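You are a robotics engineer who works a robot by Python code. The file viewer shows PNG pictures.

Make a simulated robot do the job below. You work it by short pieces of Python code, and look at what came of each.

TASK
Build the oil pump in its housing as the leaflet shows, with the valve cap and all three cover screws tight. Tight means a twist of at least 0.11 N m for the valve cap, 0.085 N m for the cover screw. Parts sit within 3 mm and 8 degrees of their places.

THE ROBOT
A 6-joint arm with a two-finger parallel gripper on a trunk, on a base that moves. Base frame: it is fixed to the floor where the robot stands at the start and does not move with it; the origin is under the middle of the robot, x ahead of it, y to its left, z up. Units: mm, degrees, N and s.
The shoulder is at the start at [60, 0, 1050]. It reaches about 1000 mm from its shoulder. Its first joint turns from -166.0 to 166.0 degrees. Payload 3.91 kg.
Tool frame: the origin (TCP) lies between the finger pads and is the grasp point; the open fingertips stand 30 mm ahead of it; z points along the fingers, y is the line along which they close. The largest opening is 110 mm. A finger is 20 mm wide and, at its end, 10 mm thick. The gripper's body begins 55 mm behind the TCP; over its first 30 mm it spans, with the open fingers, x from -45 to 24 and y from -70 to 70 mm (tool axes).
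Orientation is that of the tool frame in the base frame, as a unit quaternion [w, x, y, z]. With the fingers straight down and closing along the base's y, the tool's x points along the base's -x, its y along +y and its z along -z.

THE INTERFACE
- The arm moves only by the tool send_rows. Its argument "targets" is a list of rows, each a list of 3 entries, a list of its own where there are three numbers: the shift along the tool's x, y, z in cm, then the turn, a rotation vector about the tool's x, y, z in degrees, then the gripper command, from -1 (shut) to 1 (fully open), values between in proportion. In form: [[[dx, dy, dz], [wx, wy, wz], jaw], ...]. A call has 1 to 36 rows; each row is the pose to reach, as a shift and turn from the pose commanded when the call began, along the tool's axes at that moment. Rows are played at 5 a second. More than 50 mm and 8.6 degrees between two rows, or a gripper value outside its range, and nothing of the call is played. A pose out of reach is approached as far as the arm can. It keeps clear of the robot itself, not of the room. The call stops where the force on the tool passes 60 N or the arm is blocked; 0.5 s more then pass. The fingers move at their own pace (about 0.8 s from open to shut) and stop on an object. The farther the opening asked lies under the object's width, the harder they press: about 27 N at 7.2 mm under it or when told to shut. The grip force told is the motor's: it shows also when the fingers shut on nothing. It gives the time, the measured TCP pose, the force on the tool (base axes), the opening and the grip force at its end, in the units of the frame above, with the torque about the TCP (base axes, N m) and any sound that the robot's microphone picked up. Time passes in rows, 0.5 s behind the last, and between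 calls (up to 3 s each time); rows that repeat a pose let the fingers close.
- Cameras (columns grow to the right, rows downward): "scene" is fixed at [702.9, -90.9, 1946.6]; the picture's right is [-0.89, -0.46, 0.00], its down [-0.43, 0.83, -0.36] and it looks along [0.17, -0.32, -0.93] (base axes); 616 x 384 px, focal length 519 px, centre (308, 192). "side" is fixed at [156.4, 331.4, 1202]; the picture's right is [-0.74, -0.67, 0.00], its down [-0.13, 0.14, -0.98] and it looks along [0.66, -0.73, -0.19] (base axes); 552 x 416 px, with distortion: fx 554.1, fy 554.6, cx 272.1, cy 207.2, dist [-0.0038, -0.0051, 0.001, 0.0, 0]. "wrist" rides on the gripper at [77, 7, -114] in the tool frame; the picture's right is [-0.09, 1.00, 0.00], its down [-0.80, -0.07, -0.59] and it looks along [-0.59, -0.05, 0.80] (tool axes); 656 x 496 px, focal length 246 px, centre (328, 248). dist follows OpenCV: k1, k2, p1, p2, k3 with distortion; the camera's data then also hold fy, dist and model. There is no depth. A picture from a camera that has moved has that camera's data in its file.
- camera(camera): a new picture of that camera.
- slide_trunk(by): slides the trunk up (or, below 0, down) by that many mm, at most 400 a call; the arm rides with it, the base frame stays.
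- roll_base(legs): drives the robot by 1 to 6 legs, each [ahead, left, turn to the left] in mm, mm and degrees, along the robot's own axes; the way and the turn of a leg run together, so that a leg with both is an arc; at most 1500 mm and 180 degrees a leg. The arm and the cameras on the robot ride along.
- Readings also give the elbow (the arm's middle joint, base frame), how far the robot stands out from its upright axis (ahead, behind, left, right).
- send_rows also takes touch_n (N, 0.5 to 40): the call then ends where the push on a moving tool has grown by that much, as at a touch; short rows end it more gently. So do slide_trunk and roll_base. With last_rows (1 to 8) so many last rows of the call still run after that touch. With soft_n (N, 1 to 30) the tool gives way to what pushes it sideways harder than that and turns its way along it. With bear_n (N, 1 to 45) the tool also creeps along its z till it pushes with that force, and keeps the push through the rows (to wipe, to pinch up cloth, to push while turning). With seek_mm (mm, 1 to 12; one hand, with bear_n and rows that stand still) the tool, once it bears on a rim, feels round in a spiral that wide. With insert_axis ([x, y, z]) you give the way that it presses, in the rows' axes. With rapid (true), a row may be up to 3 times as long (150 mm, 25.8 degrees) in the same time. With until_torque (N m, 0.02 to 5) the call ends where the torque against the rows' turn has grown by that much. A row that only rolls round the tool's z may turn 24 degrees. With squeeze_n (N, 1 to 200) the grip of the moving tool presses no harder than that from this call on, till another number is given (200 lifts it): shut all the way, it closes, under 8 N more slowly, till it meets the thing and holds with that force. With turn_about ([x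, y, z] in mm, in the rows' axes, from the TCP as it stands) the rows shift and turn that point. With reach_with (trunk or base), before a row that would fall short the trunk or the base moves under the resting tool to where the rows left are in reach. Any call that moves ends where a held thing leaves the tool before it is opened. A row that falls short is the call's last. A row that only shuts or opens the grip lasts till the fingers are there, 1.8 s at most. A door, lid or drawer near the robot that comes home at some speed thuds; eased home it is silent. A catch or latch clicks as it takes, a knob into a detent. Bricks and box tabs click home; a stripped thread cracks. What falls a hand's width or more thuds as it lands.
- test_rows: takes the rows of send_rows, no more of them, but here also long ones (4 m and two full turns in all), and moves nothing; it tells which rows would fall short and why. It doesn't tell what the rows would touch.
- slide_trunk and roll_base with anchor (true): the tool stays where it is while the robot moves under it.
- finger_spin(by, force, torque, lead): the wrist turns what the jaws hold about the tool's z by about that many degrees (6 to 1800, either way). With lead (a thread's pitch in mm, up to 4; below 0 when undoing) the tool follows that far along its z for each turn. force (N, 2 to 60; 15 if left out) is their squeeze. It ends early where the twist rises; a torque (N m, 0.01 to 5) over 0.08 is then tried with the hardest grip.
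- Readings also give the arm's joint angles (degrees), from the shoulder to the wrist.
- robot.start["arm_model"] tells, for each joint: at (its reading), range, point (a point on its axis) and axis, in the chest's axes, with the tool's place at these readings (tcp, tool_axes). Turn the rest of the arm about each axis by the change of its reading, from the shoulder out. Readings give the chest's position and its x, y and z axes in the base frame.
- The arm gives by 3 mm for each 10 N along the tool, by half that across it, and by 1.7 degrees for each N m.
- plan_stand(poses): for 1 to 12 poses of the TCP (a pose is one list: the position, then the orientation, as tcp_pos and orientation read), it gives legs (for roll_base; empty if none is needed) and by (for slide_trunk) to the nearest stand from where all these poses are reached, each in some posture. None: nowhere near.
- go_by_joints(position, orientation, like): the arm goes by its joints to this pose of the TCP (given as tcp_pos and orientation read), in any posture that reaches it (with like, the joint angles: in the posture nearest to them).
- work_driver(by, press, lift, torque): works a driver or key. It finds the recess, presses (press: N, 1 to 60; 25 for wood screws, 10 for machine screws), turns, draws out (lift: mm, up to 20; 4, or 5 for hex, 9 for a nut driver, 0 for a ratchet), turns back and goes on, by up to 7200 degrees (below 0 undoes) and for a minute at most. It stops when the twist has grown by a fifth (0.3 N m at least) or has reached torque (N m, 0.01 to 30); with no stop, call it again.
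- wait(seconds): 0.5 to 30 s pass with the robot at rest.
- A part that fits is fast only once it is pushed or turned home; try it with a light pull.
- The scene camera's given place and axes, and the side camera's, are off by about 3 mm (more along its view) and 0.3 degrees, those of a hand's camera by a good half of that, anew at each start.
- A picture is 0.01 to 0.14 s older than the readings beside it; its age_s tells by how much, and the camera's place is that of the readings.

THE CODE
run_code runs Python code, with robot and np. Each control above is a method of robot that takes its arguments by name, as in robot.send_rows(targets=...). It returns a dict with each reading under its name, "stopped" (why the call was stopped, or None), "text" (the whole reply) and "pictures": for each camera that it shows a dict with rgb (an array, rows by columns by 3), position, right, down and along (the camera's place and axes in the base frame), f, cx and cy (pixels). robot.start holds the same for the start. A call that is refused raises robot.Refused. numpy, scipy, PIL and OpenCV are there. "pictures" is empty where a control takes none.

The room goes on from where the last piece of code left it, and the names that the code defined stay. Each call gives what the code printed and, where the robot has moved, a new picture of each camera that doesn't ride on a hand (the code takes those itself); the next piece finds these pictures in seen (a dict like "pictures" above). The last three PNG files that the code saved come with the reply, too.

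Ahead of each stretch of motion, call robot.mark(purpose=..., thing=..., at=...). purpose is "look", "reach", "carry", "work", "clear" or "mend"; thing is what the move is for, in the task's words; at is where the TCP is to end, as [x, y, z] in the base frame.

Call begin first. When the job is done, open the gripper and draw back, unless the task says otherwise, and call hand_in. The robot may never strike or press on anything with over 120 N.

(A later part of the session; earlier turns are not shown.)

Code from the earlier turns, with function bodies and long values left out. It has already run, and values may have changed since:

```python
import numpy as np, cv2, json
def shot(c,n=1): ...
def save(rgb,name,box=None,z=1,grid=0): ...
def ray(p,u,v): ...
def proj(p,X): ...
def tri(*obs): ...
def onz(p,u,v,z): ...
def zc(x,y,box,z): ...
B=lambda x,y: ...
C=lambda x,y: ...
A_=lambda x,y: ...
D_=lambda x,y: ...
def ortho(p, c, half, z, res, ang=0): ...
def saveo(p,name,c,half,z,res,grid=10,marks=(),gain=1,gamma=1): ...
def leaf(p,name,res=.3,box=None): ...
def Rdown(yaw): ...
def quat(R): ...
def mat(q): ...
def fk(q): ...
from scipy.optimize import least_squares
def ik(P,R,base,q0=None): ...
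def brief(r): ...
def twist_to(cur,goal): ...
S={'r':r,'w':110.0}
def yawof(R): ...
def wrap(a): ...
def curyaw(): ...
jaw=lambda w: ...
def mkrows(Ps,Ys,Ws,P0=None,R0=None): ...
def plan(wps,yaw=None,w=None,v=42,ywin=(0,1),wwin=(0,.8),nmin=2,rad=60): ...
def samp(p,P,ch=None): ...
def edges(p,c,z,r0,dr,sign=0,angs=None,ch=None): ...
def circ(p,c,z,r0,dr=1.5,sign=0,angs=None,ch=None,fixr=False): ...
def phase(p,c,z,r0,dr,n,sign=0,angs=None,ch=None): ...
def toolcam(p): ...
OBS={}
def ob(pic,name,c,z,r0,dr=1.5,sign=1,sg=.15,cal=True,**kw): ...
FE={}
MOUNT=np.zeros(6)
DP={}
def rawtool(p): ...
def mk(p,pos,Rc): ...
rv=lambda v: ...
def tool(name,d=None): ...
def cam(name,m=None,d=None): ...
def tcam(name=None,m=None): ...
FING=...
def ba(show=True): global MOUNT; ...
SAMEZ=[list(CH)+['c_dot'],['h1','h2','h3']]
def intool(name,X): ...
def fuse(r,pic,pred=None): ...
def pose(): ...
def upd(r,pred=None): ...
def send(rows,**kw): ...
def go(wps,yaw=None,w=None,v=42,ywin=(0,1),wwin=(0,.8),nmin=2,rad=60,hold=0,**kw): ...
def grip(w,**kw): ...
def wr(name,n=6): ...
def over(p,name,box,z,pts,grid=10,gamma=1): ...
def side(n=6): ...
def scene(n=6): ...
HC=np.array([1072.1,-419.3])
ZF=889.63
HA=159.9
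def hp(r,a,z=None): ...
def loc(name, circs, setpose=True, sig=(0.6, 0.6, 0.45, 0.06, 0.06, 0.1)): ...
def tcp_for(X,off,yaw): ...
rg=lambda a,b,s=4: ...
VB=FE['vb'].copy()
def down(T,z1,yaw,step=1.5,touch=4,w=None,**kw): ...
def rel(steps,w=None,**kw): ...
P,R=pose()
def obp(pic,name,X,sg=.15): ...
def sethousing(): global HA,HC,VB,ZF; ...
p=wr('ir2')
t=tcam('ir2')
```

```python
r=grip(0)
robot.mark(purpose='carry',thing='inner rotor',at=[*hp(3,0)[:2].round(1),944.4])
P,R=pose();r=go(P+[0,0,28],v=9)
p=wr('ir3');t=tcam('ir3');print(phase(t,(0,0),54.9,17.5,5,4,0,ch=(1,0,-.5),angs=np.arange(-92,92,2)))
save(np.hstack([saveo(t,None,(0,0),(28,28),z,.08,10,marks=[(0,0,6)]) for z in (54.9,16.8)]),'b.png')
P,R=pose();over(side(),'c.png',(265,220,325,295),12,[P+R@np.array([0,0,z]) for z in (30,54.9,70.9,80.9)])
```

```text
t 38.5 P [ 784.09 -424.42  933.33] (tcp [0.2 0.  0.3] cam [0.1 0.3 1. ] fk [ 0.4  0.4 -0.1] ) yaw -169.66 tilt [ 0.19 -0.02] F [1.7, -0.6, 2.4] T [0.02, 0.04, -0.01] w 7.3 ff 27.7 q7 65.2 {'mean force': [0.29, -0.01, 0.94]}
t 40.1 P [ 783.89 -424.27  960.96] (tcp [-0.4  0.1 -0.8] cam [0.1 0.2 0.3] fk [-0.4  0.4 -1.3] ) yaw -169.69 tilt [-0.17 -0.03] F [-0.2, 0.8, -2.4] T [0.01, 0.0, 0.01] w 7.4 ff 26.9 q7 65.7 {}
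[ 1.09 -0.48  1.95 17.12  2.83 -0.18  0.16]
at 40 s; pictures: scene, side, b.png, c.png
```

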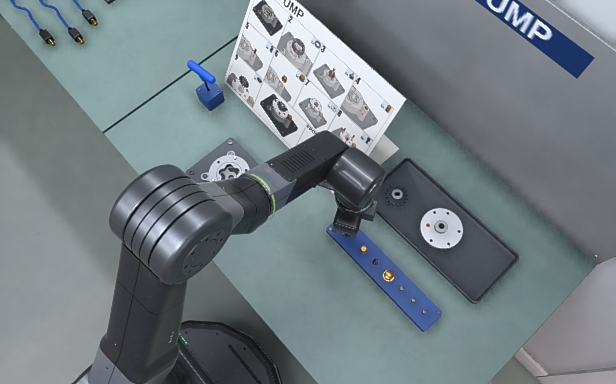

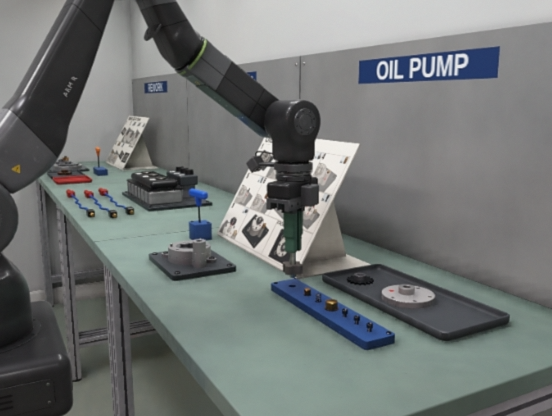

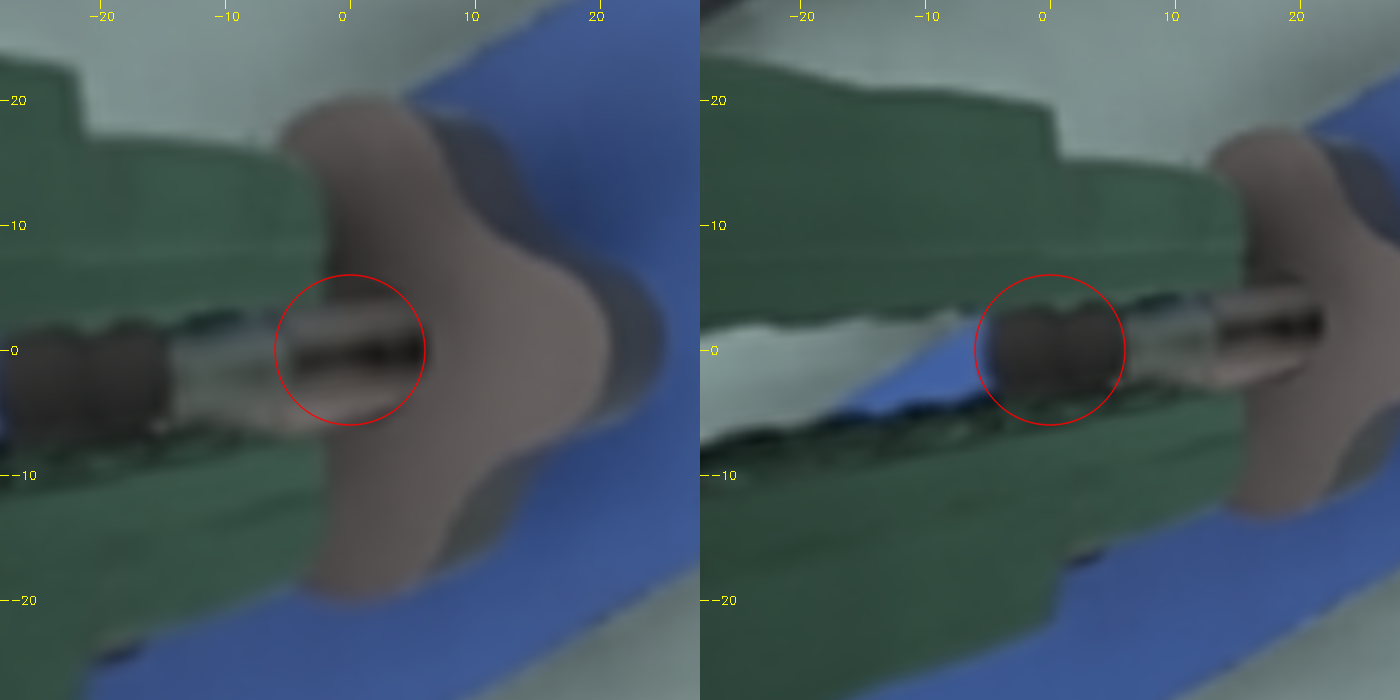

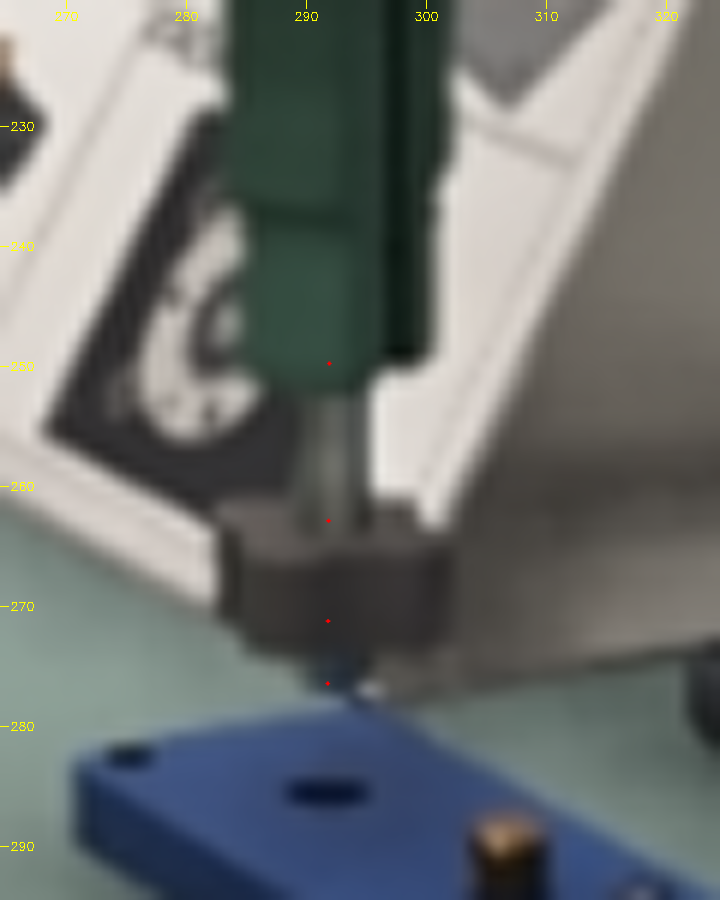

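```python
P,R=pose();YW=-203.1;OFF=np.array([.3,-.1,70.9]);T=tcp_for(hp(3,0,ZF+5),OFF,YW);print(T)
r=go([(P[0],P[1],1035),(T[0],T[1],1035),T+[0,0,8]],yaw=YW,ywin=(.1,.85),rad=45,v=36,hold=1)
p=wr('ir4');save(p['rgb'],'a.png',(208,100,448,290),5,20)
saveo(p,'b.png',HC,(50,50),ZF,.1,10,marks=[(*HC,46),(*HC,28.3),(*hp(38,-60)[:2],3),(*hp(38,60)[:2],3),(*hp(38,180)[:2],3)])
```

```text
[1069.4062475  -418.02212309  965.56962533]
t 44.0 P [1069.68 -417.48  972.64] (tcp [ 0.  -0.2  0.2] cam [-0.   0.3 -0.3] fk [ 0.4 -0.7  0.7] ) yaw -202.94 tilt [-0.39  0.27] F [0.2, 0.7, -2.5] T [0.01, -0.03, 0.01] w 7.4 ff 27.2 q7 132.3 {}
at 44 s; pictures: scene, side, a.png, b.png
```

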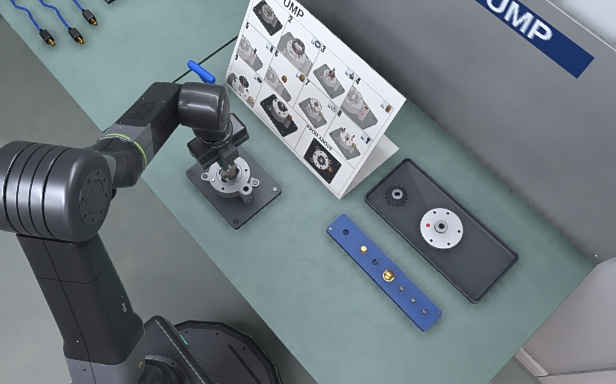

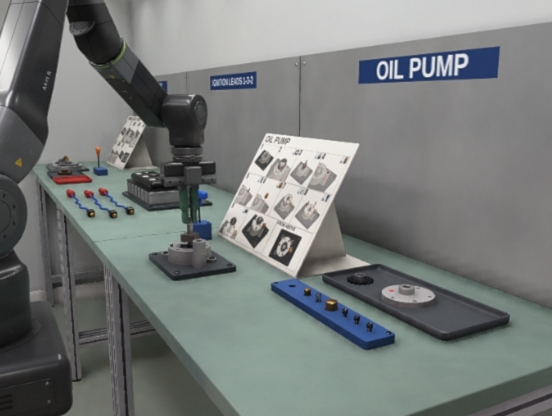

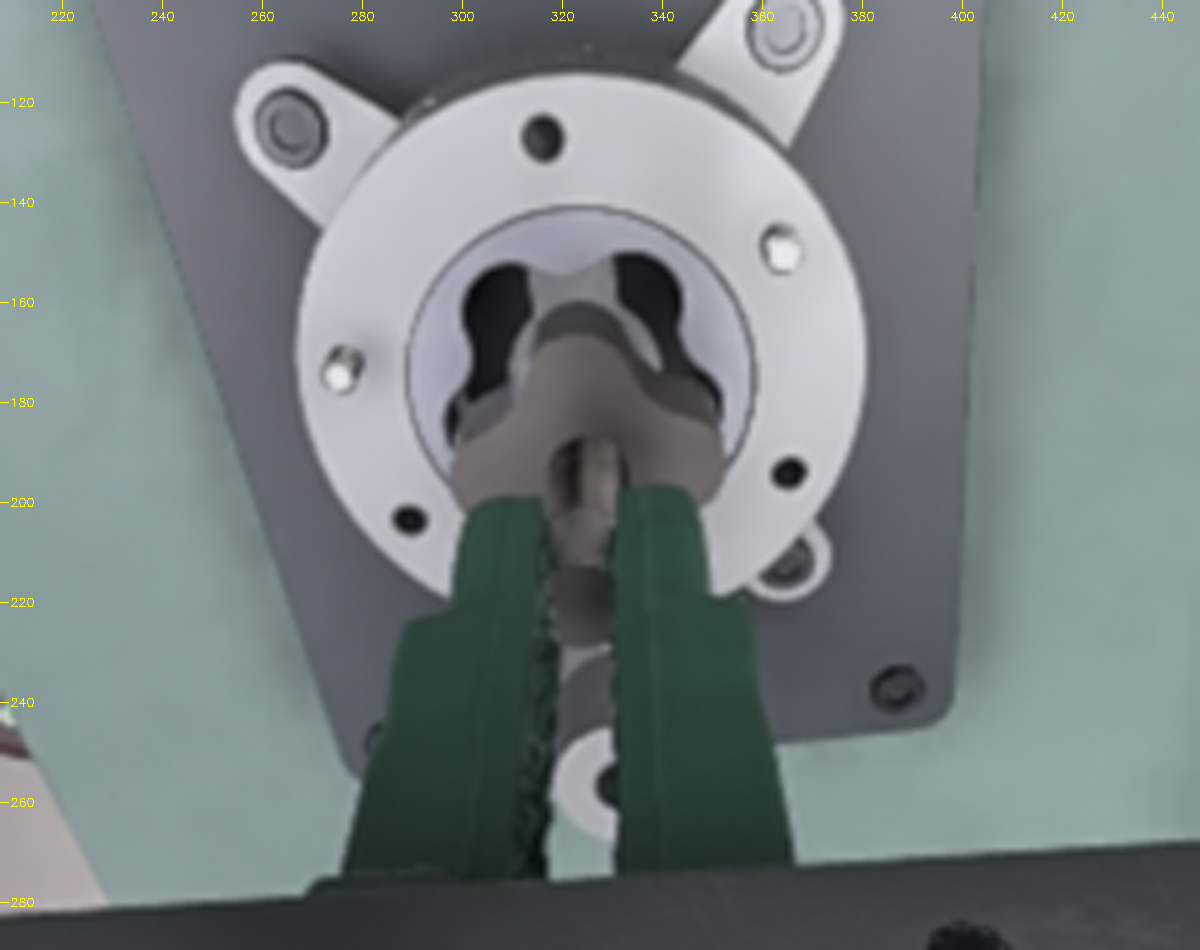

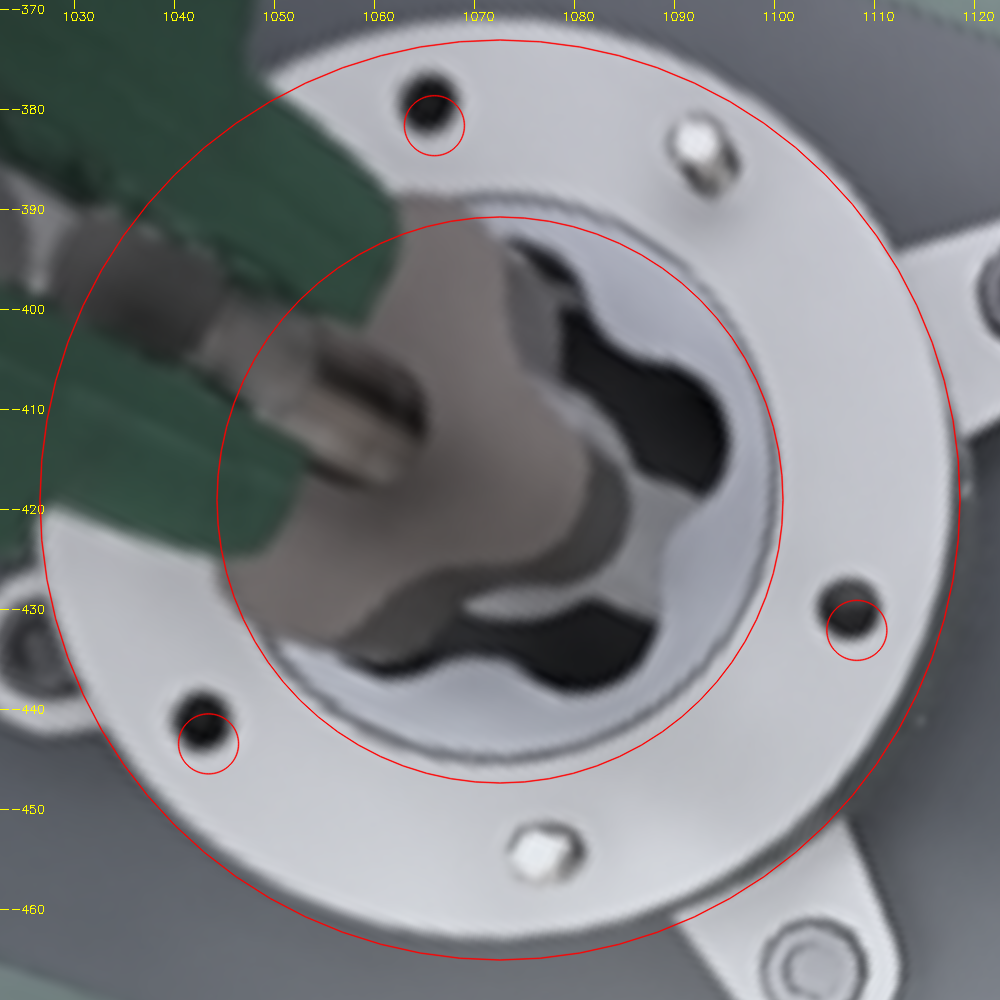

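```python
for k in ['h1','h2','h3']: ob('ir4',k,FE[k]+[-.6,2.2,0],ZF,3,1.5,sg=.1)
ob('ir4','pk',HC+[-.6,2.2],ZF,46,1.5,-1,sg=.08,angs=rg(-150,-75)+rg(-38,25)+rg(65,115))
FING=FING[:4]+[((316.1,198.6),1,-3.7),((330.7,197.3),1,3.7),((268+340/8-.5,140+478/8-.5),1,-7.65),((268+551/8-.5,140+456/8-.5),1,7.65),((208+355/5-.5,100+513/5-.5),1,-27.55),((208+808/5-.5,100+476/5-.5),1,27.55)]
import inspect
ZFIX={'pk':(892.0,.3)}
def ba(show=True):
    global MOUNT,GF
    pics=sorted({k[0] for k in OBS});fs=sorted({k[1] for k in OBS})
    x0=np.r_[MOUNT,9.5,29.5,.9,0,0,np.concatenate([DP.get(n,np.zeros(6)) for n in pics]),np.concatenate([FE[f] for f in fs])]
    by={n:[k for k in OBS if k[0]==n] for n in pics}
    def un(x): return x[:6],x[6:11],dict(zip(pics,x[11:11+6*len(pics)].reshape(-1,6))),dict(zip(fs,x[11+6*len(pics):].reshape(-1,3)))
    def f(x):
        m,g,D,F=un(x);o=[m[:3]/2,m[3:]/.2,(g-[9.5,29.5,.9,0,0])/[1,1,1,.2,.2]];t=tcam(None,m)
        o+=[(proj(t,[sx*g[0]+g[3],y+np.sign(y)*g[2]+g[4],g[1]])-uv)/.35 for uv,sx,y in FING]
        for n in pics:
            o.append(D[n]/([3,3,4,.3,.3,.3] if n in('SC','SD') else [1,1,.4,.08,.08,.15] if n=='W0' else [.35,.35,.35,.08,.08,.08]));q=cam(n,m,D[n])
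            o.append(((proj(q,[F[k[1]] for k in by[n]])-[OBS[k][0] for k in by[n]])/np.array([OBS[k][1] for k in by[n]])[:,None]).ravel())
        for grp in SAMEZ:
            z=np.array([F[k][2] for k in grp if k in F]);o.append((z-z.mean())/.05)
        for k,(z,s_) in ZFIX.items(): o.append([(F[k][2]-z)/s_])
        o.append(np.concatenate([F[k]-FE[k] for k in fs])/50)
        return np.concatenate(o)
    s=least_squares(f,x0,loss='soft_l1',f_scale=2.);m,g,D,F=un(s.x);MOUNT=m.copy();DP.update(D);FE.update(F)
    sd=np.sqrt(np.diag(np.linalg.inv(s.jac.T@s.jac)));ms,gs,Ds,Fs=un(sd)
    print('cost',round(s.cost,1),'mount',m.round(2),ms.round(2),g.round(2))
    if show:
        for n in pics:print(' ',n,D[n].round(2))
        for k in fs:print(' ',k,F[k].round(2),Fs[k].round(2))
ZFIX={};ba(False);print(FE['pk']);ZFIX={'pk':(892.0,.3)};ba();sethousing()
for k in ['h1','h2','h3','vb']:
    d=FE[k][:2]-HC;print(k,np.hypot(*d[:2]).round(2),np.degrees(np.arctan2(d[1],d[0])).round(2))
```

```text
ir4 h1 [1065.4  -379.49    2.81    0.05]
ir4 h2 [1107.47 -429.95    3.08    0.05]
ir4 h3 [1042.77 -441.25    2.84    0.05]
ir4 pk [1071.76 -416.92   45.91    0.05]
cost 27.1 mount [-0.67  2.42  0.33  0.16 -0.05 -0.07] [0.33 0.28 0.92 0.06 0.08 0.06] [ 9.5  29.56  0.95  0.11 -0.  ]
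[1073.0092023  -417.80030065  892.05567156]
cost 27.1 mount [-0.67  2.42  0.37  0.16 -0.05 -0.07] [0.33 0.28 0.49 0.06 0.08 0.06] [ 9.5  29.59  0.95  0.11 -0.  ]
  SC [-1.09 -0.91  2.2  -0.08 -0.15  0.06]
  SD [-0.8  -0.04 -0.15 -0.06 -0.04  0.02]
  W0 [-0.37 -0.13  0.06 -0.02  0.01  0.05]
  W1 [ 0.3  -0.15 -0.09 -0.   -0.02  0.03]
  ir1 [-0.05  0.17  0.13  0.    0.02  0.01]
  ir4 [ 0.04 -0.28 -0.05 -0.01  0.01 -0.01]
  or1 [-0.52 -0.22 -0.17  0.02  0.04 -0.03]
  or12 [-0.42  0.    0.39  0.01  0.02  0.05]
  or2 [ 0.31 -0.02 -0.16 -0.01  0.02 -0.03]
  or3 [ 0.09  0.4   0.21  0.01 -0.02 -0.  ]
  or7 [ 0.2   0.16 -0.3   0.01 -0.    0.01]
  c_d1 [ 577.18 -502.83  865.16] [0.28 0.33 0.66]
  c_d2 [ 605.07 -567.16  865.16] [0.3  0.43 0.66]
  c_dot [ 633.29 -521.14  865.17] [0.3  0.37 0.66]
  c_s1 [ 613.59 -492.41  865.15] [0.29 0.33 0.66]
  c_s2 [ 567.94 -539.59  865.15] [0.29 0.38 0.66]
  c_s3 [ 631.71 -555.53  865.16] [0.31 0.42 0.66]
  h1 [1066.48 -380.51  891.98] [0.26 0.26 0.29]
  h2 [1108.53 -430.84  892.01] [0.28 0.28 0.29]
  h3 [1043.98 -442.08  892.  ] [0.27 0.28 0.29]
  ir [ 785.26 -424.34  879.15] [0.34 0.32 0.86]
  irt [ 785.22 -424.47  917.49] [0.37 0.34 0.69]
  or [ 505.16 -495.06  869.49] [0.32 0.34 0.67]
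  pk [1073.01 -417.8   892.01] [0.26 0.26 0.29]
  pl [ 734.87 -405.67  874.46] [0.34 0.32 0.67]
  sp [ 722.62 -556.24  867.46] [0.41 0.49 0.79]
  ss [ 818.44 -415.3   864.3 ] [0.35 0.34 1.17]
  vb [1013.95 -396.31  916.88] [0.27 0.26 0.36]
housing [1073.   -417.81] 892.01 [1013.95 -396.31  916.88] 159.99
h1 37.86 99.91
h2 37.84 -20.15
h3 37.84 -140.09
vb 62.84 159.99
at 44 s; pictures: none, as the robot has not moved
```

```python
def lobes(p,x0,z,n,shape,angs,dr=1.2,sign=0,ch=None,scale=False):
    x=np.r_[x0,1.]
    prof=lambda a:shape[0]+shape[1]*np.cos(n*a)+shape[2]*np.cos(2*n*a)
    for it in range(3):
        A0=np.radians(np.array(angs,float));A,R,g=edges(p,x[:2],z,x[3]*prof(A0-np.radians(x[2])),dr,sign,angs,ch)
        Q=x[:2]+R[:,None]*np.c_[np.cos(A),np.sin(A)]
        def f(x):
            d=Q-x[:2];return np.r_[np.hypot(*d.T)-x[3]*prof(np.arctan2(d[:,1],d[:,0])-np.radians(x[2])),(x[3]-1)*(0 if scale else 1e3)]
        o=least_squares(f,x,loss='soft_l1',f_scale=.15);x=o.x
    return np.r_[x,np.median(abs(o.fun))].round(3)
print('ir1',phase(cam('ir1'),FE['ir'],FE['ir'][2],17.5,5,4,0,ch=(1,0,-.5)))
SH=(17.65,3.05,-.18)
for n in ['ir2','ir3','ir4']:
    print(n,lobes(tcam(n),(.3,0,0),53.5,4,SH,np.arange(-95,96,2),ch=(1,0,-.7),scale=True),lobes(tcam(n),(.3,0,0),53.5,4,SH,np.arange(-95,96,2),ch=(1,0,-.7)),lobes(tcam(n),(.3,0,0),69.5,4,SH,np.arange(-55,56,2),ch=(0,0,1)))
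p=cam('ir4');print('outer',lobes(p,(*HC,13.5),ZF-.2,5,(21.1,3.08,-.32),np.arange(-110,70,2),sign=1),lobes(cam('or12'),(*HC,13.5),ZF-.2,5,(21.1,3.08,-.32),np.r_[np.arange(20,120,2),np.arange(160,330,2)],sign=1))
print('bore',circ(cam('or12'),hp(3,0),ZF-16.2,6.1,1.2,1,angs=rg(150,350,5)),hp(3,0),tool('ir4')[0])
a=np.radians(np.arange(0,360,4));rr=SH[0]+SH[1]*np.cos(4*a)+SH[2]*np.cos(8*a)
over(tcam('ir4'),'a.png',(285,140,365,220),12,[(.6+r_*np.cos(a_),r_*np.sin(a_),z) for z in (53.5,69.5) for r_,a_ in zip(rr,a)])
```

```text
ir1 [ 785.24 -424.36   10.65   17.73    3.07   -0.17    0.14]
ir2 [ 1.347  0.227 -0.556  1.007  0.139] [ 1.481  0.239 -0.574  1.     0.147] [ 1.178  0.192 -0.475  1.     0.102]
ir3 [ 1.585 -0.138  0.008  0.986  0.19 ] [ 1.27  -0.089 -0.142  1.     0.199] [ 0.887 -0.078  0.253  1.     0.151]
ir4 [ 0.679 -0.068 -1.297  1.029  0.167] [ 1.258 -0.047 -1.143  1.     0.163] [ 1.173 -0.467 -1.099  1.     0.326]
outer [1073.342 -417.808   13.48     1.       0.155] [1073.245 -417.595   13.457    1.       0.101]
bore [1070.19 -416.92    6.12    0.05] [1070.18321396 -416.78079582  892.0056015 ] [1069.72109612 -417.75602074  972.58612874]
at 44 s; pictures: a.png
```

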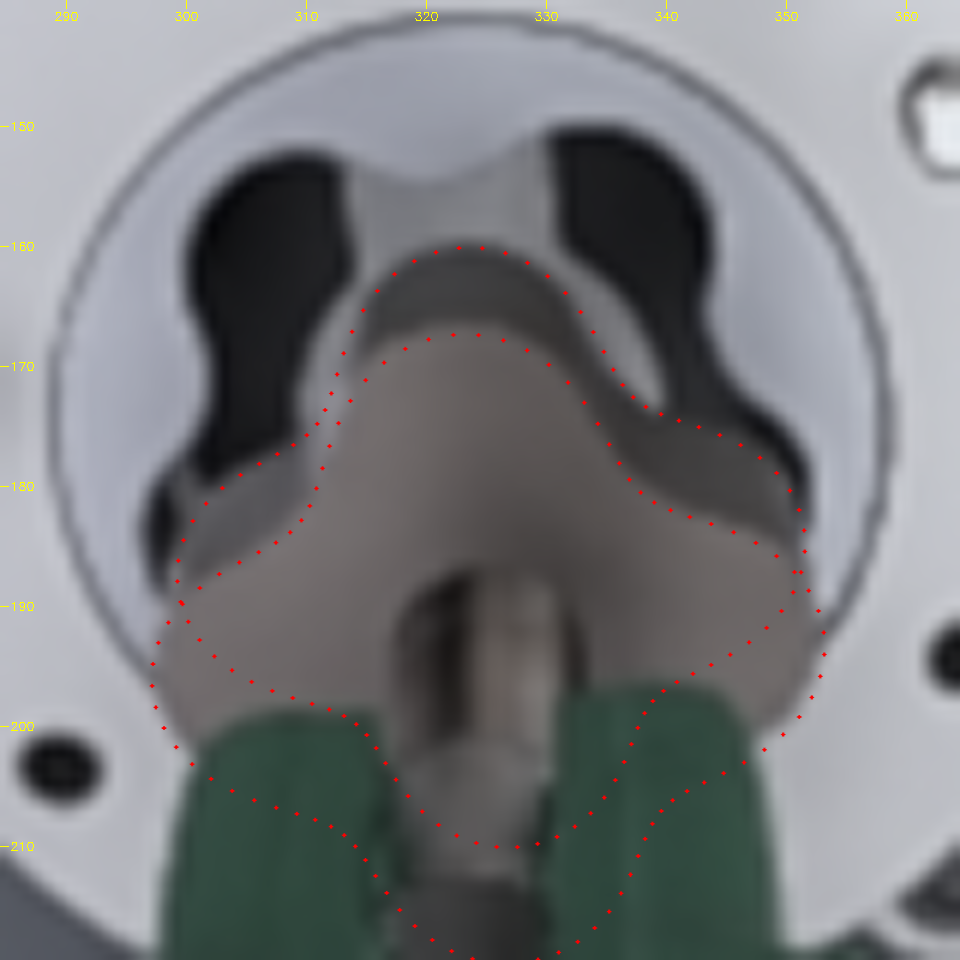

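```python
S['pose']=tool('ir4');YW=-203.4;OFF=np.array([1.05,-.1,69.5]);BORE=np.array([1070.2,-416.85])
r=go(tcp_for([1070.3,-416.8,ZF+2.5],OFF,YW),yaw=YW,v=5,hold=1)
p=wr('ir5')
HL=lambda:[(hp(0,0),45.9,-1,rg(-150,-75)+rg(-38,25)+rg(65,115),0)]+[(FE[k],2.95,1,rg(0,360,12),1) for k in('h1','h2','h3')]
p=loc('ir5',HL());P,R=pose();err=P+R@OFF-[1070.3,-416.8,ZF];print('err',err)
if np.hypot(*err[:2])<1.2:
    r=down(tcp_for([1070.3,-416.8,ZF+1.5],OFF,YW),ZF-16.2+69.5-2,YW,step=1.5,touch=4)
    p=wr('ir6');p=loc('ir6',HL());P,R=pose();print('err',P+R@OFF-[1070.3,-416.8,ZF])
save(p['rgb'],'a.png',(238,100,408,250),7,20)
```

```text
t 44.8 P [1068.91 -416.56  964.2 ] (tcp [-1.2 -0.2 -0.1] cam [0.6 0.1 0.6] fk [ 0.1 -0.1  0.6] ) yaw -203.43 tilt [0.14 0.06] F [-0.1, 0.2, -1.5] T [0.0, 0.02, 0.0] w 7.4 ff 27.0 q7 132.1 {}
loc ir5 [-0.26  0.39 -0.26  0.01 -0.01 -0.02] dr [-0.14 -0.11  0.14 -0.09] res [0.06, 0.08, 0.05, 0.05] -> [1068.65 -416.16  963.94]
err [-0.46560113  0.40154135  2.4355459 ]
t 48.7 P [1068.61 -416.88  945.41] (tcp [-0.5  0.2  0.1] cam [ 0.7 -0.2 -0.1] fk [ 0.7 -0.6  0.9] ) yaw -203.42 tilt [0.24 0.07] F [0.6, 0.5, -1.5] T [0.01, 0.02, 0.01] w 7.4 ff 27.1 q7 132.1 {'stopped': "stopped in row 15: the force on the tool changed by as much as was asked; the commanded pose now lies on the row's line, as far along as the tool got", 'stopped in row 15': "the force on the tool changed by as much as was asked; the commanded pose now lies on the row's line, as far along as the tool got"}
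loc ir6 [ 0.24  0.    0.1   0.02 -0.01  0.03] dr [-0.14 -0.13  0.2  -0.06] res [0.07, 0.07, 0.07, 0.03] -> [1068.85 -416.88  945.51]
err [ -0.144636    -0.29639532 -15.98780809]
at 49 s; pictures: scene, side, a.png
```

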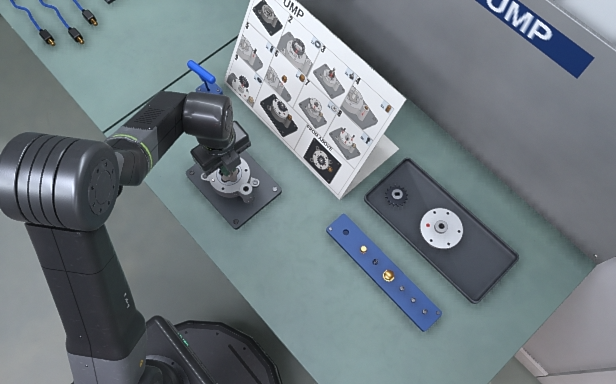

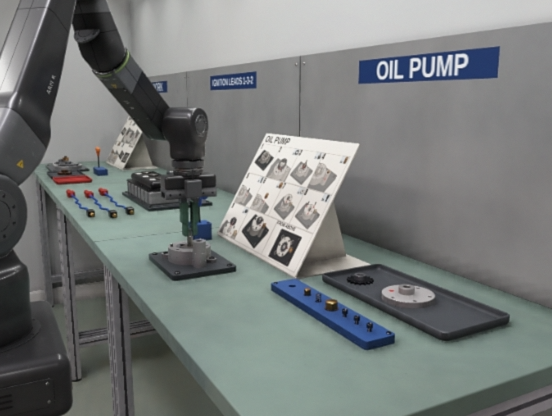

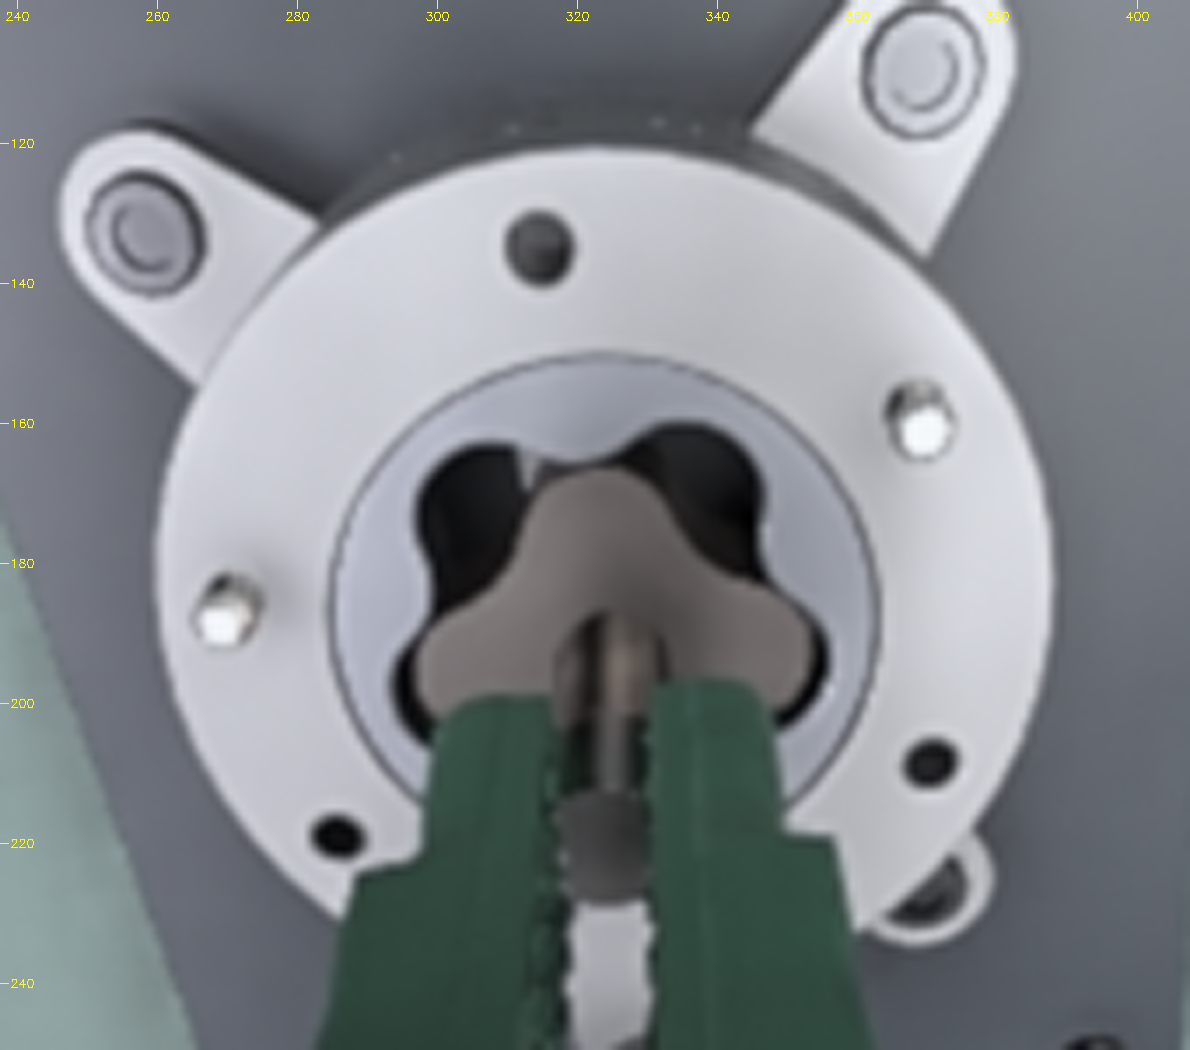

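```python
for k in ['h1','h2','h3']: ob('ir6',k,FE[k],ZF,3,1.2,sg=.1)
ob('ir6','pk',HC,ZF,45.9,1.5,-1,sg=.08,angs=rg(-150,-75)+rg(-38,25)+rg(65,115))
P,R=pose();robot.mark(purpose='clear',thing='inner rotor',at=[float(P[0]),float(P[1]),990])
r=grip(16)
PL=FE['pl'].copy();robot.mark(purpose='reach',thing='valve plunger',at=[float(PL[0]),float(PL[1]),894.7])
YW=-200
r=go([(P[0],P[1],1005),(PL[0],PL[1],985),(PL[0],PL[1],920)],yaw=YW,w=28,ywin=(.2,.9),wwin=(.1,.6),rad=35,hold=1)
p=wr('pl1');save(p['rgb'],'a.png',(238,110,408,280),7,20)
save(np.hstack([saveo(p,None,PL,(20,20),z,.06,10,marks=[(*PL[:2],5.8)]) for z in (PL[2],863.3)]),'b.png')
save(scene()['rgb'],'c.png',(195,140,270,210),12,10)
```

```text
ir6 h1 [1066.56 -380.5     2.82    0.05]
ir6 h2 [1108.62 -430.82    3.16    0.05]
ir6 h3 [1043.98 -442.1     2.88    0.05]
ir6 pk [1072.86 -417.82   45.76    0.05]
t 49.5 P [1068.81 -417.02  945.56] (tcp [-0.5  0.   0.1] cam [ 0.6 -0.4 -0.1] fk [ 0.3 -0.7  1.3] ) yaw -203.41 tilt [0.2  0.11] F [-0.5, 0.1, 0.1] T [0.0, -0.01, 0.0] w 15.6 ff 0.1 q7 132.2 {'mean force': [-0.1, 0.12, -0.08]}
t 53.3 P [ 735.94 -405.78  919.66] (tcp [ 0.5  0.2 -0.1] cam [-0.5 -0.2  0.1] fk [-0.5 -0.3  0.5] ) yaw -200.09 tilt [-0.16 -0.37] F [-0.8, 0.1, 0.1] T [0.02, -0.05, 0.0] w 28.9 ff 0.0 q7 90.1 {}
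at 53 s; pictures: scene, side, a.png, b.png, c.png
```

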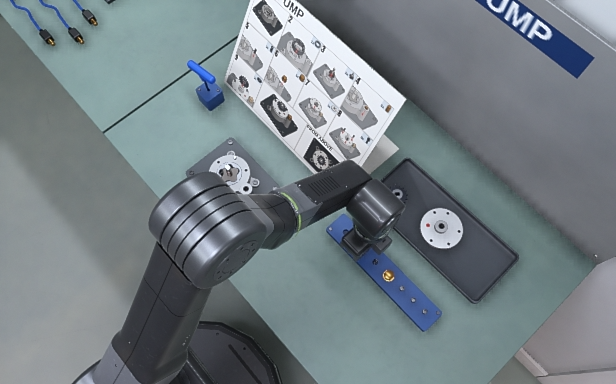

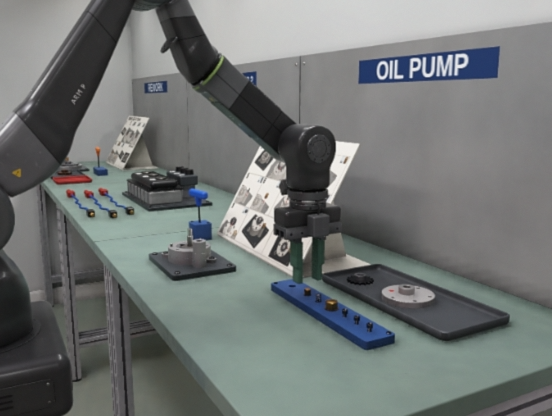

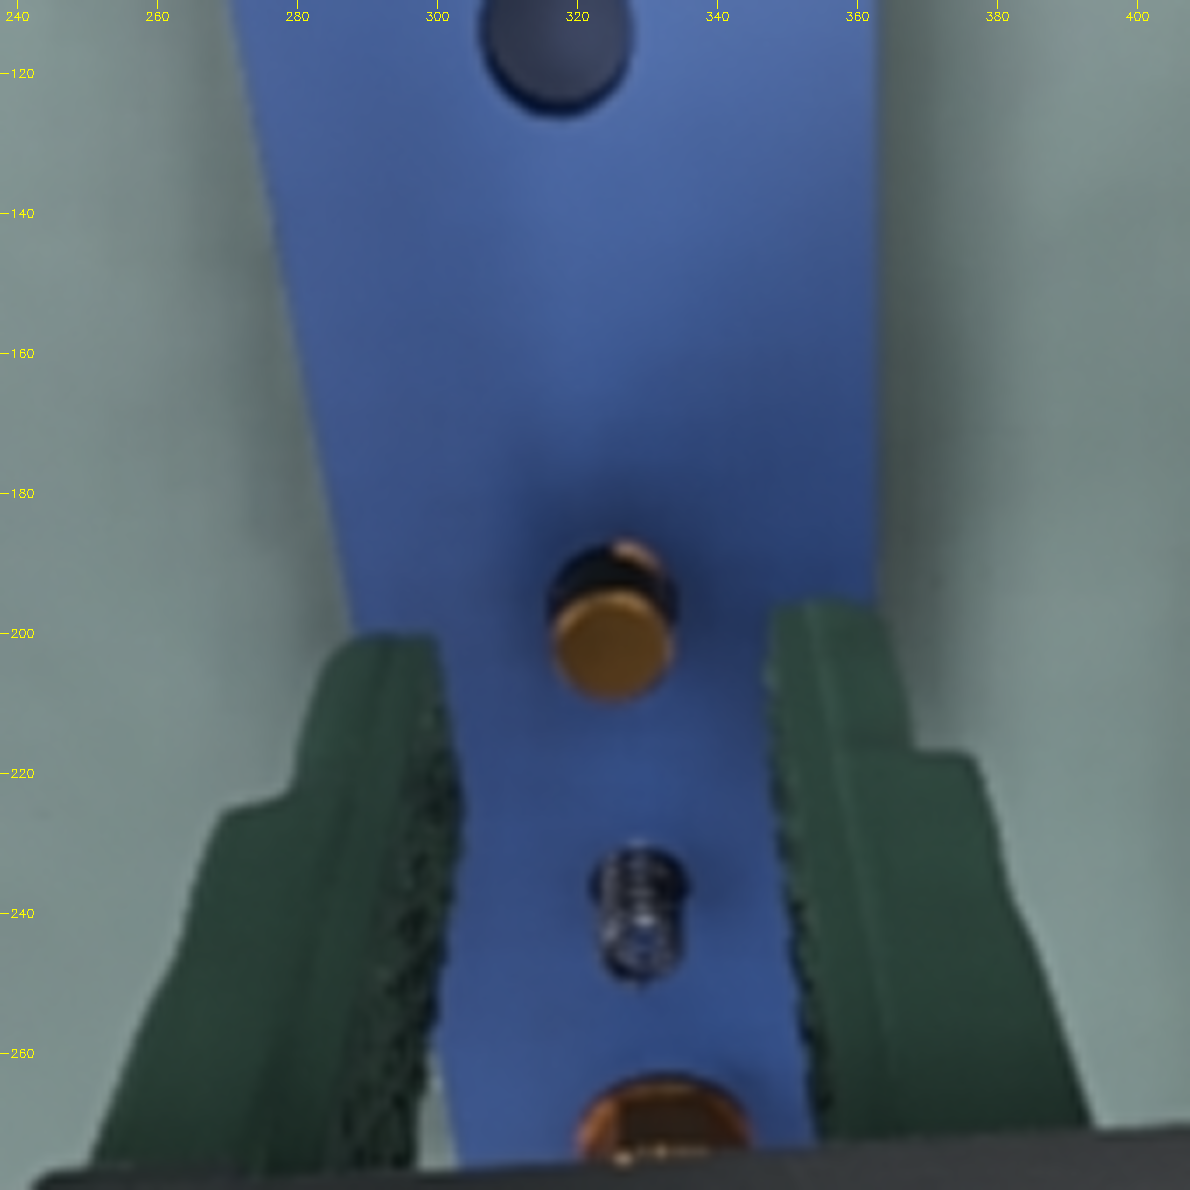

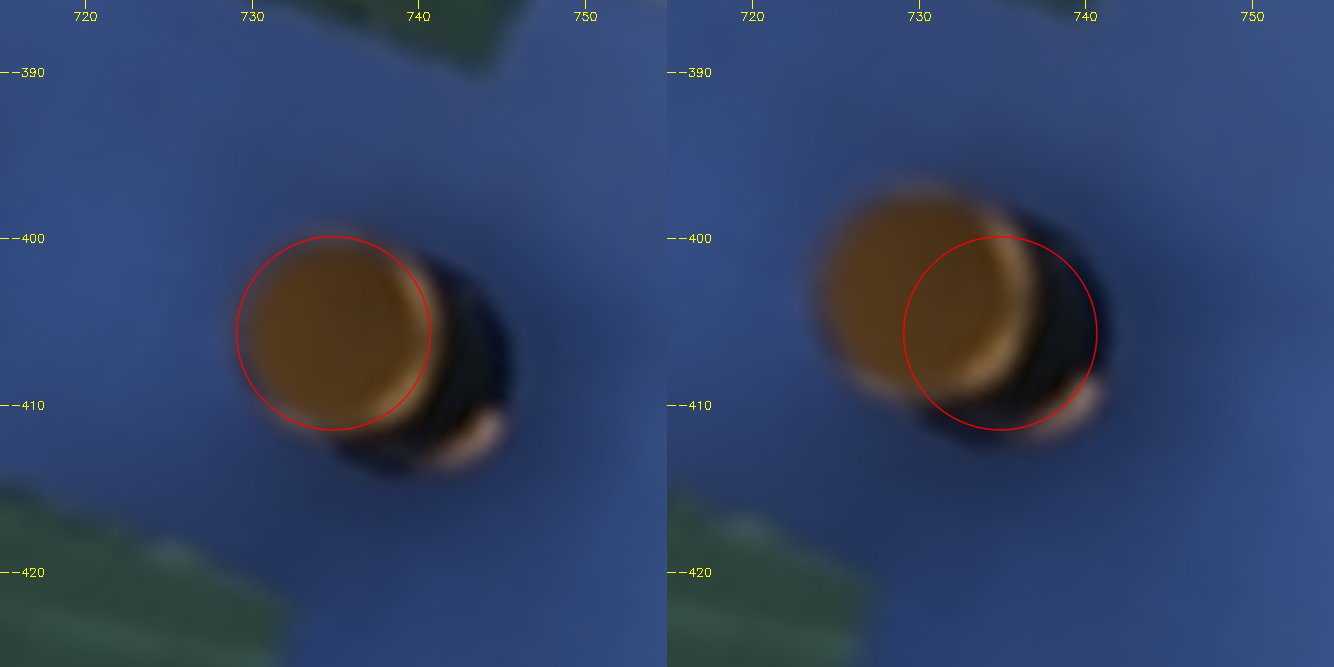

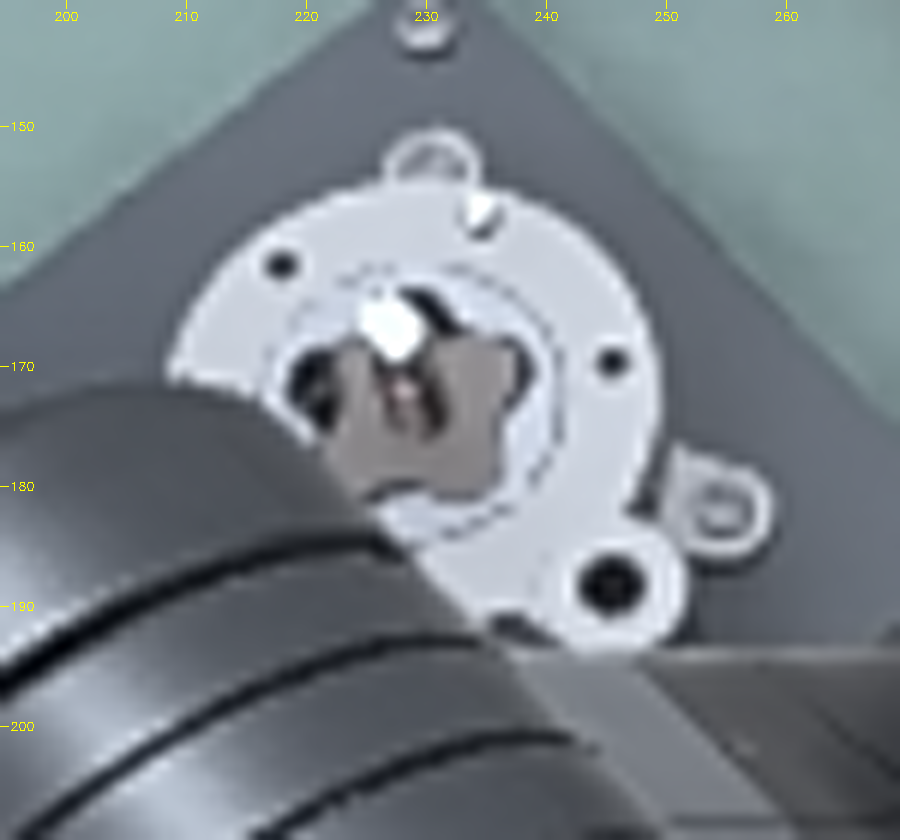

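```python
ob('pl1','pl',PL,PL[2],6,1.5,-1,ch=(1,0,-.3),sg=.12)
print('hole',circ(p,FE['ir'],863.3,6.6,1.5,1,ch=(0,0,1)),FE['ir'])
print('plhole',circ(p,PL,863.3,6.6,1.2,1,ch=(0,0,1),angs=rg(-120,-75)+rg(-15,70)))
ba(False);sethousing();PL=FE['pl'].copy();print(PL);S['pose']=tool('pl1')
r=go([(PL[0],PL[1],908),(PL[0],PL[1],895)],yaw=YW,w=18,v=10,wwin=(0,.6),hold=1)
p=wr('pl2');t=tcam('pl2');zt=pose()[0][2]-PL[2];print(zt,circ(t,(0,0),zt,6,1.5,-1,ch=(1,0,-.3)))
save(p['rgb'],'a.png',(268,110,388,280),7,20)
save(side()['rgb'],'c.png',(275,255,345,315),12,10)
save(np.hstack([saveo(cam('pl1'),None,(700,-393),(16,16),z,.06,5,gamma=.7) for z in (877,863.3)]),'b.png')
```

```text
pl1 pl [ 735.34 -405.71    6.03    0.1 ]
hole [ 785.55 -424.23    6.77    0.05] [ 785.2601045  -424.34152669  879.15253745]
plhole [ 734.38 -405.38    7.04    0.05]
cost 30.4 mount [-0.71  2.42  0.52  0.16 -0.05 -0.06] [0.3  0.27 0.47 0.06 0.08 0.06] [ 9.49 29.68  0.94  0.1   0.  ]
housing [1072.96 -417.82] 892.02 [1013.95 -396.33  916.83] 159.99
[ 734.98088611 -405.70767524  874.300945  ]
t 54.4 P [ 735.35 -406.18  895.28] (tcp [-0.2 -0.3  0.8] cam [ 0.9 -0.5 -0.5] fk [ 0.4 -0.5  0.1] ) yaw -200.03 tilt [0.26 0.03] F [0.6, 0.7, 0.1] T [0.01, 0.0, 0.0] w 18.4 ff 0.1 q7 89.6 {}
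20.979006025852414 [-1.51 -0.01  5.57  0.1 ]
at 54 s; pictures: scene, side, a.png, c.png, b.png
```

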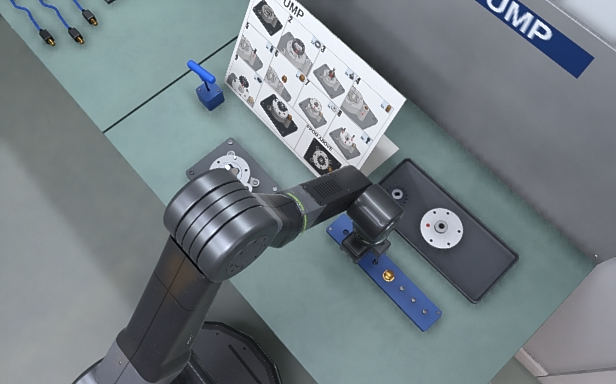

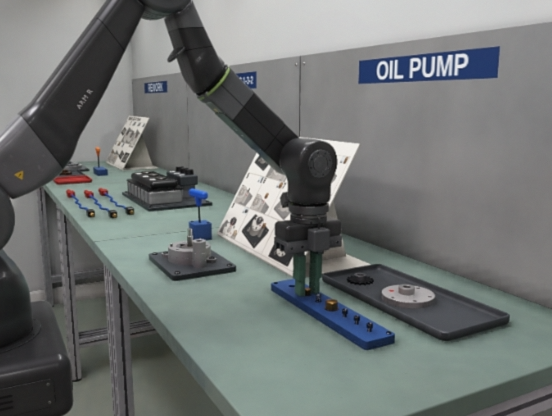

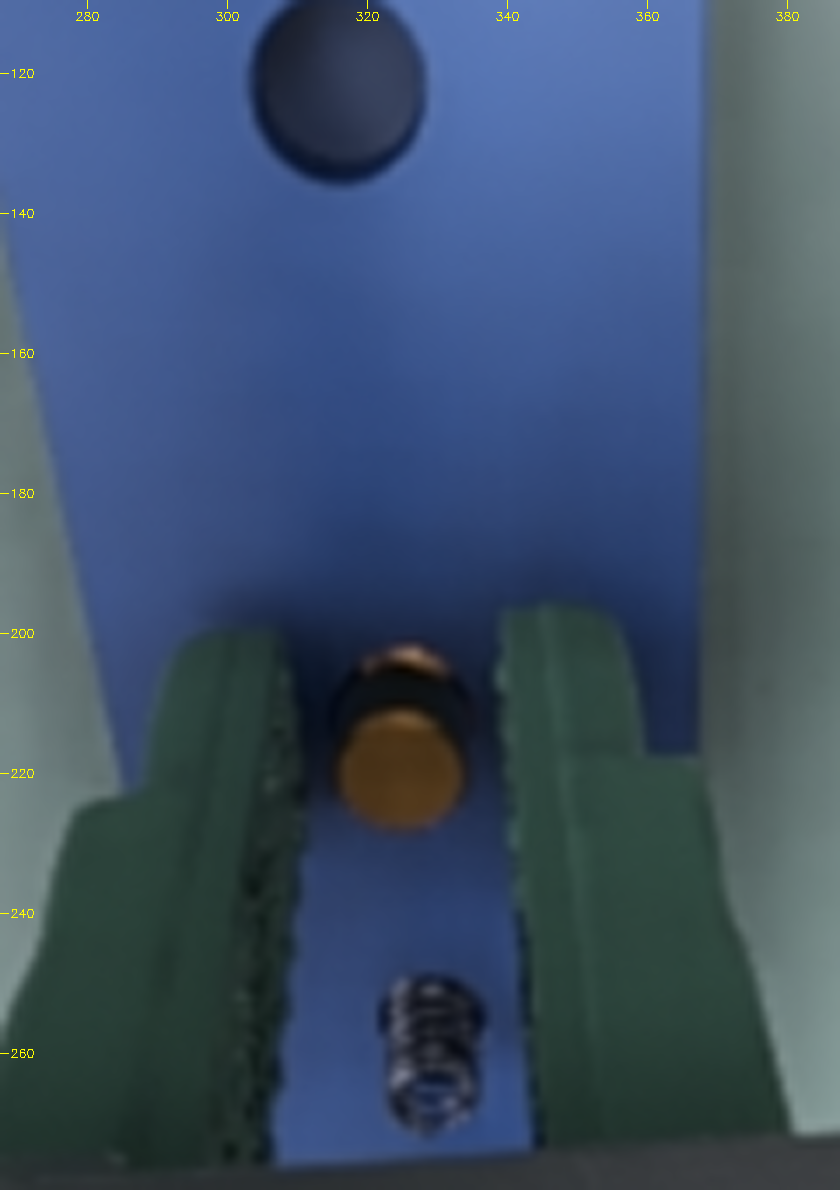

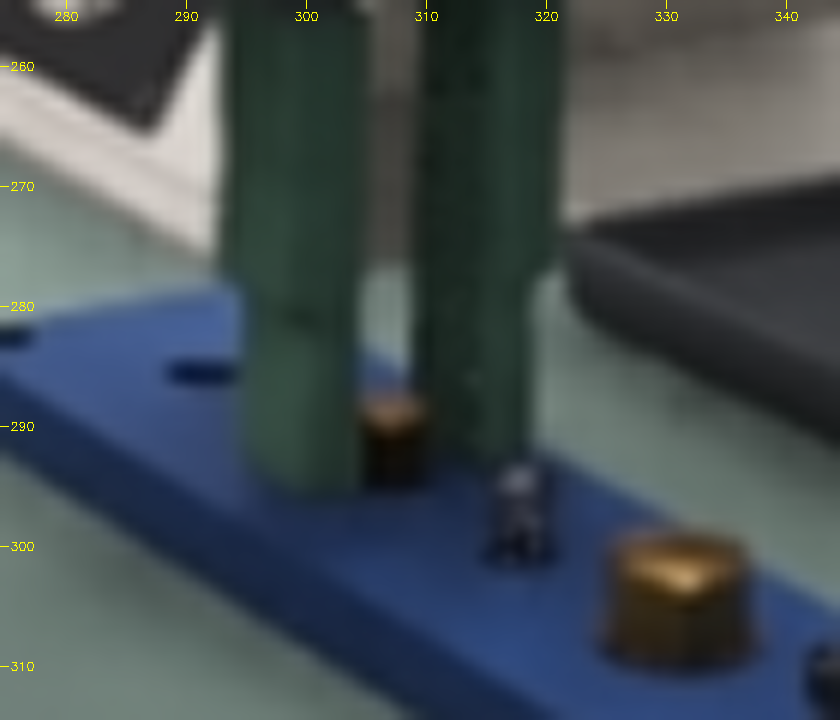

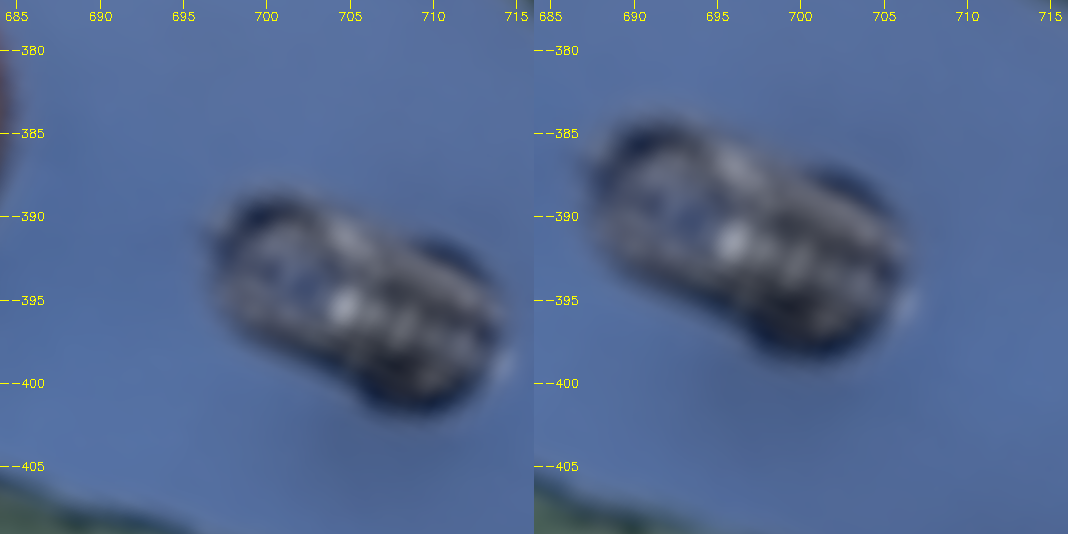

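```python
ob('pl1','irh',(785.5,-424.3),863.3,6.7,1.5,1,ch=(0,0,1),sg=.1);ob('pl2','irh',(785.5,-424.3),863.3,6.7,1.8,1,ch=(0,0,1),sg=.1)
r=grip(0)
robot.mark(purpose='carry',thing='valve plunger',at=[float(VB[0]),float(VB[1]),948])
P,R=pose();r=go(P+[0,0,30],v=10)
p=wr('pl3');t=tcam('pl3')
save(np.hstack([saveo(t,None,(0,0),(18,18),z,.06,5,marks=[(-1,0,5.8)],gamma=.7) for z in (21,41)]),'b.png')
P,R=pose();over(side(),'c.png',(280,240,335,305),14,[P+R@np.array([0,0,z]) for z in (30,40,45)])
```

```text
pl1 irh [ 785.25 -424.26    6.77    0.05]
pl2 irh [ 784.78 -424.3     6.76    0.  ]
t 55.2 P [ 735.36 -406.23  895.44] (tcp [ 0.5 -0.1 -0.1] cam [-0.7 -0.   0.6] fk [-0.4 -0.1  0.4] ) yaw -200.04 tilt [0.36 0.08] F [-0.4, 0.7, -0.4] T [0.01, -0.01, 0.0] w 10.6 ff 26.8 q7 89.5 {'mean force': [0.11, -0.04, 0.11]}
t 56.8 P [ 735.5  -405.98  925.2 ] (tcp [-0.   1.4 -0. ] cam [ 0.3 -1.4 -0.4] fk [ 0.2 -0.4  0.2] ) yaw -200.08 tilt [ 0.03 -0.09] F [0.5, 0.0, 0.2] T [0.02, 0.02, 0.0] w 10.6 ff 27.0 q7 90.0 {}
at 57 s; pictures: scene, side, b.png, c.png
```

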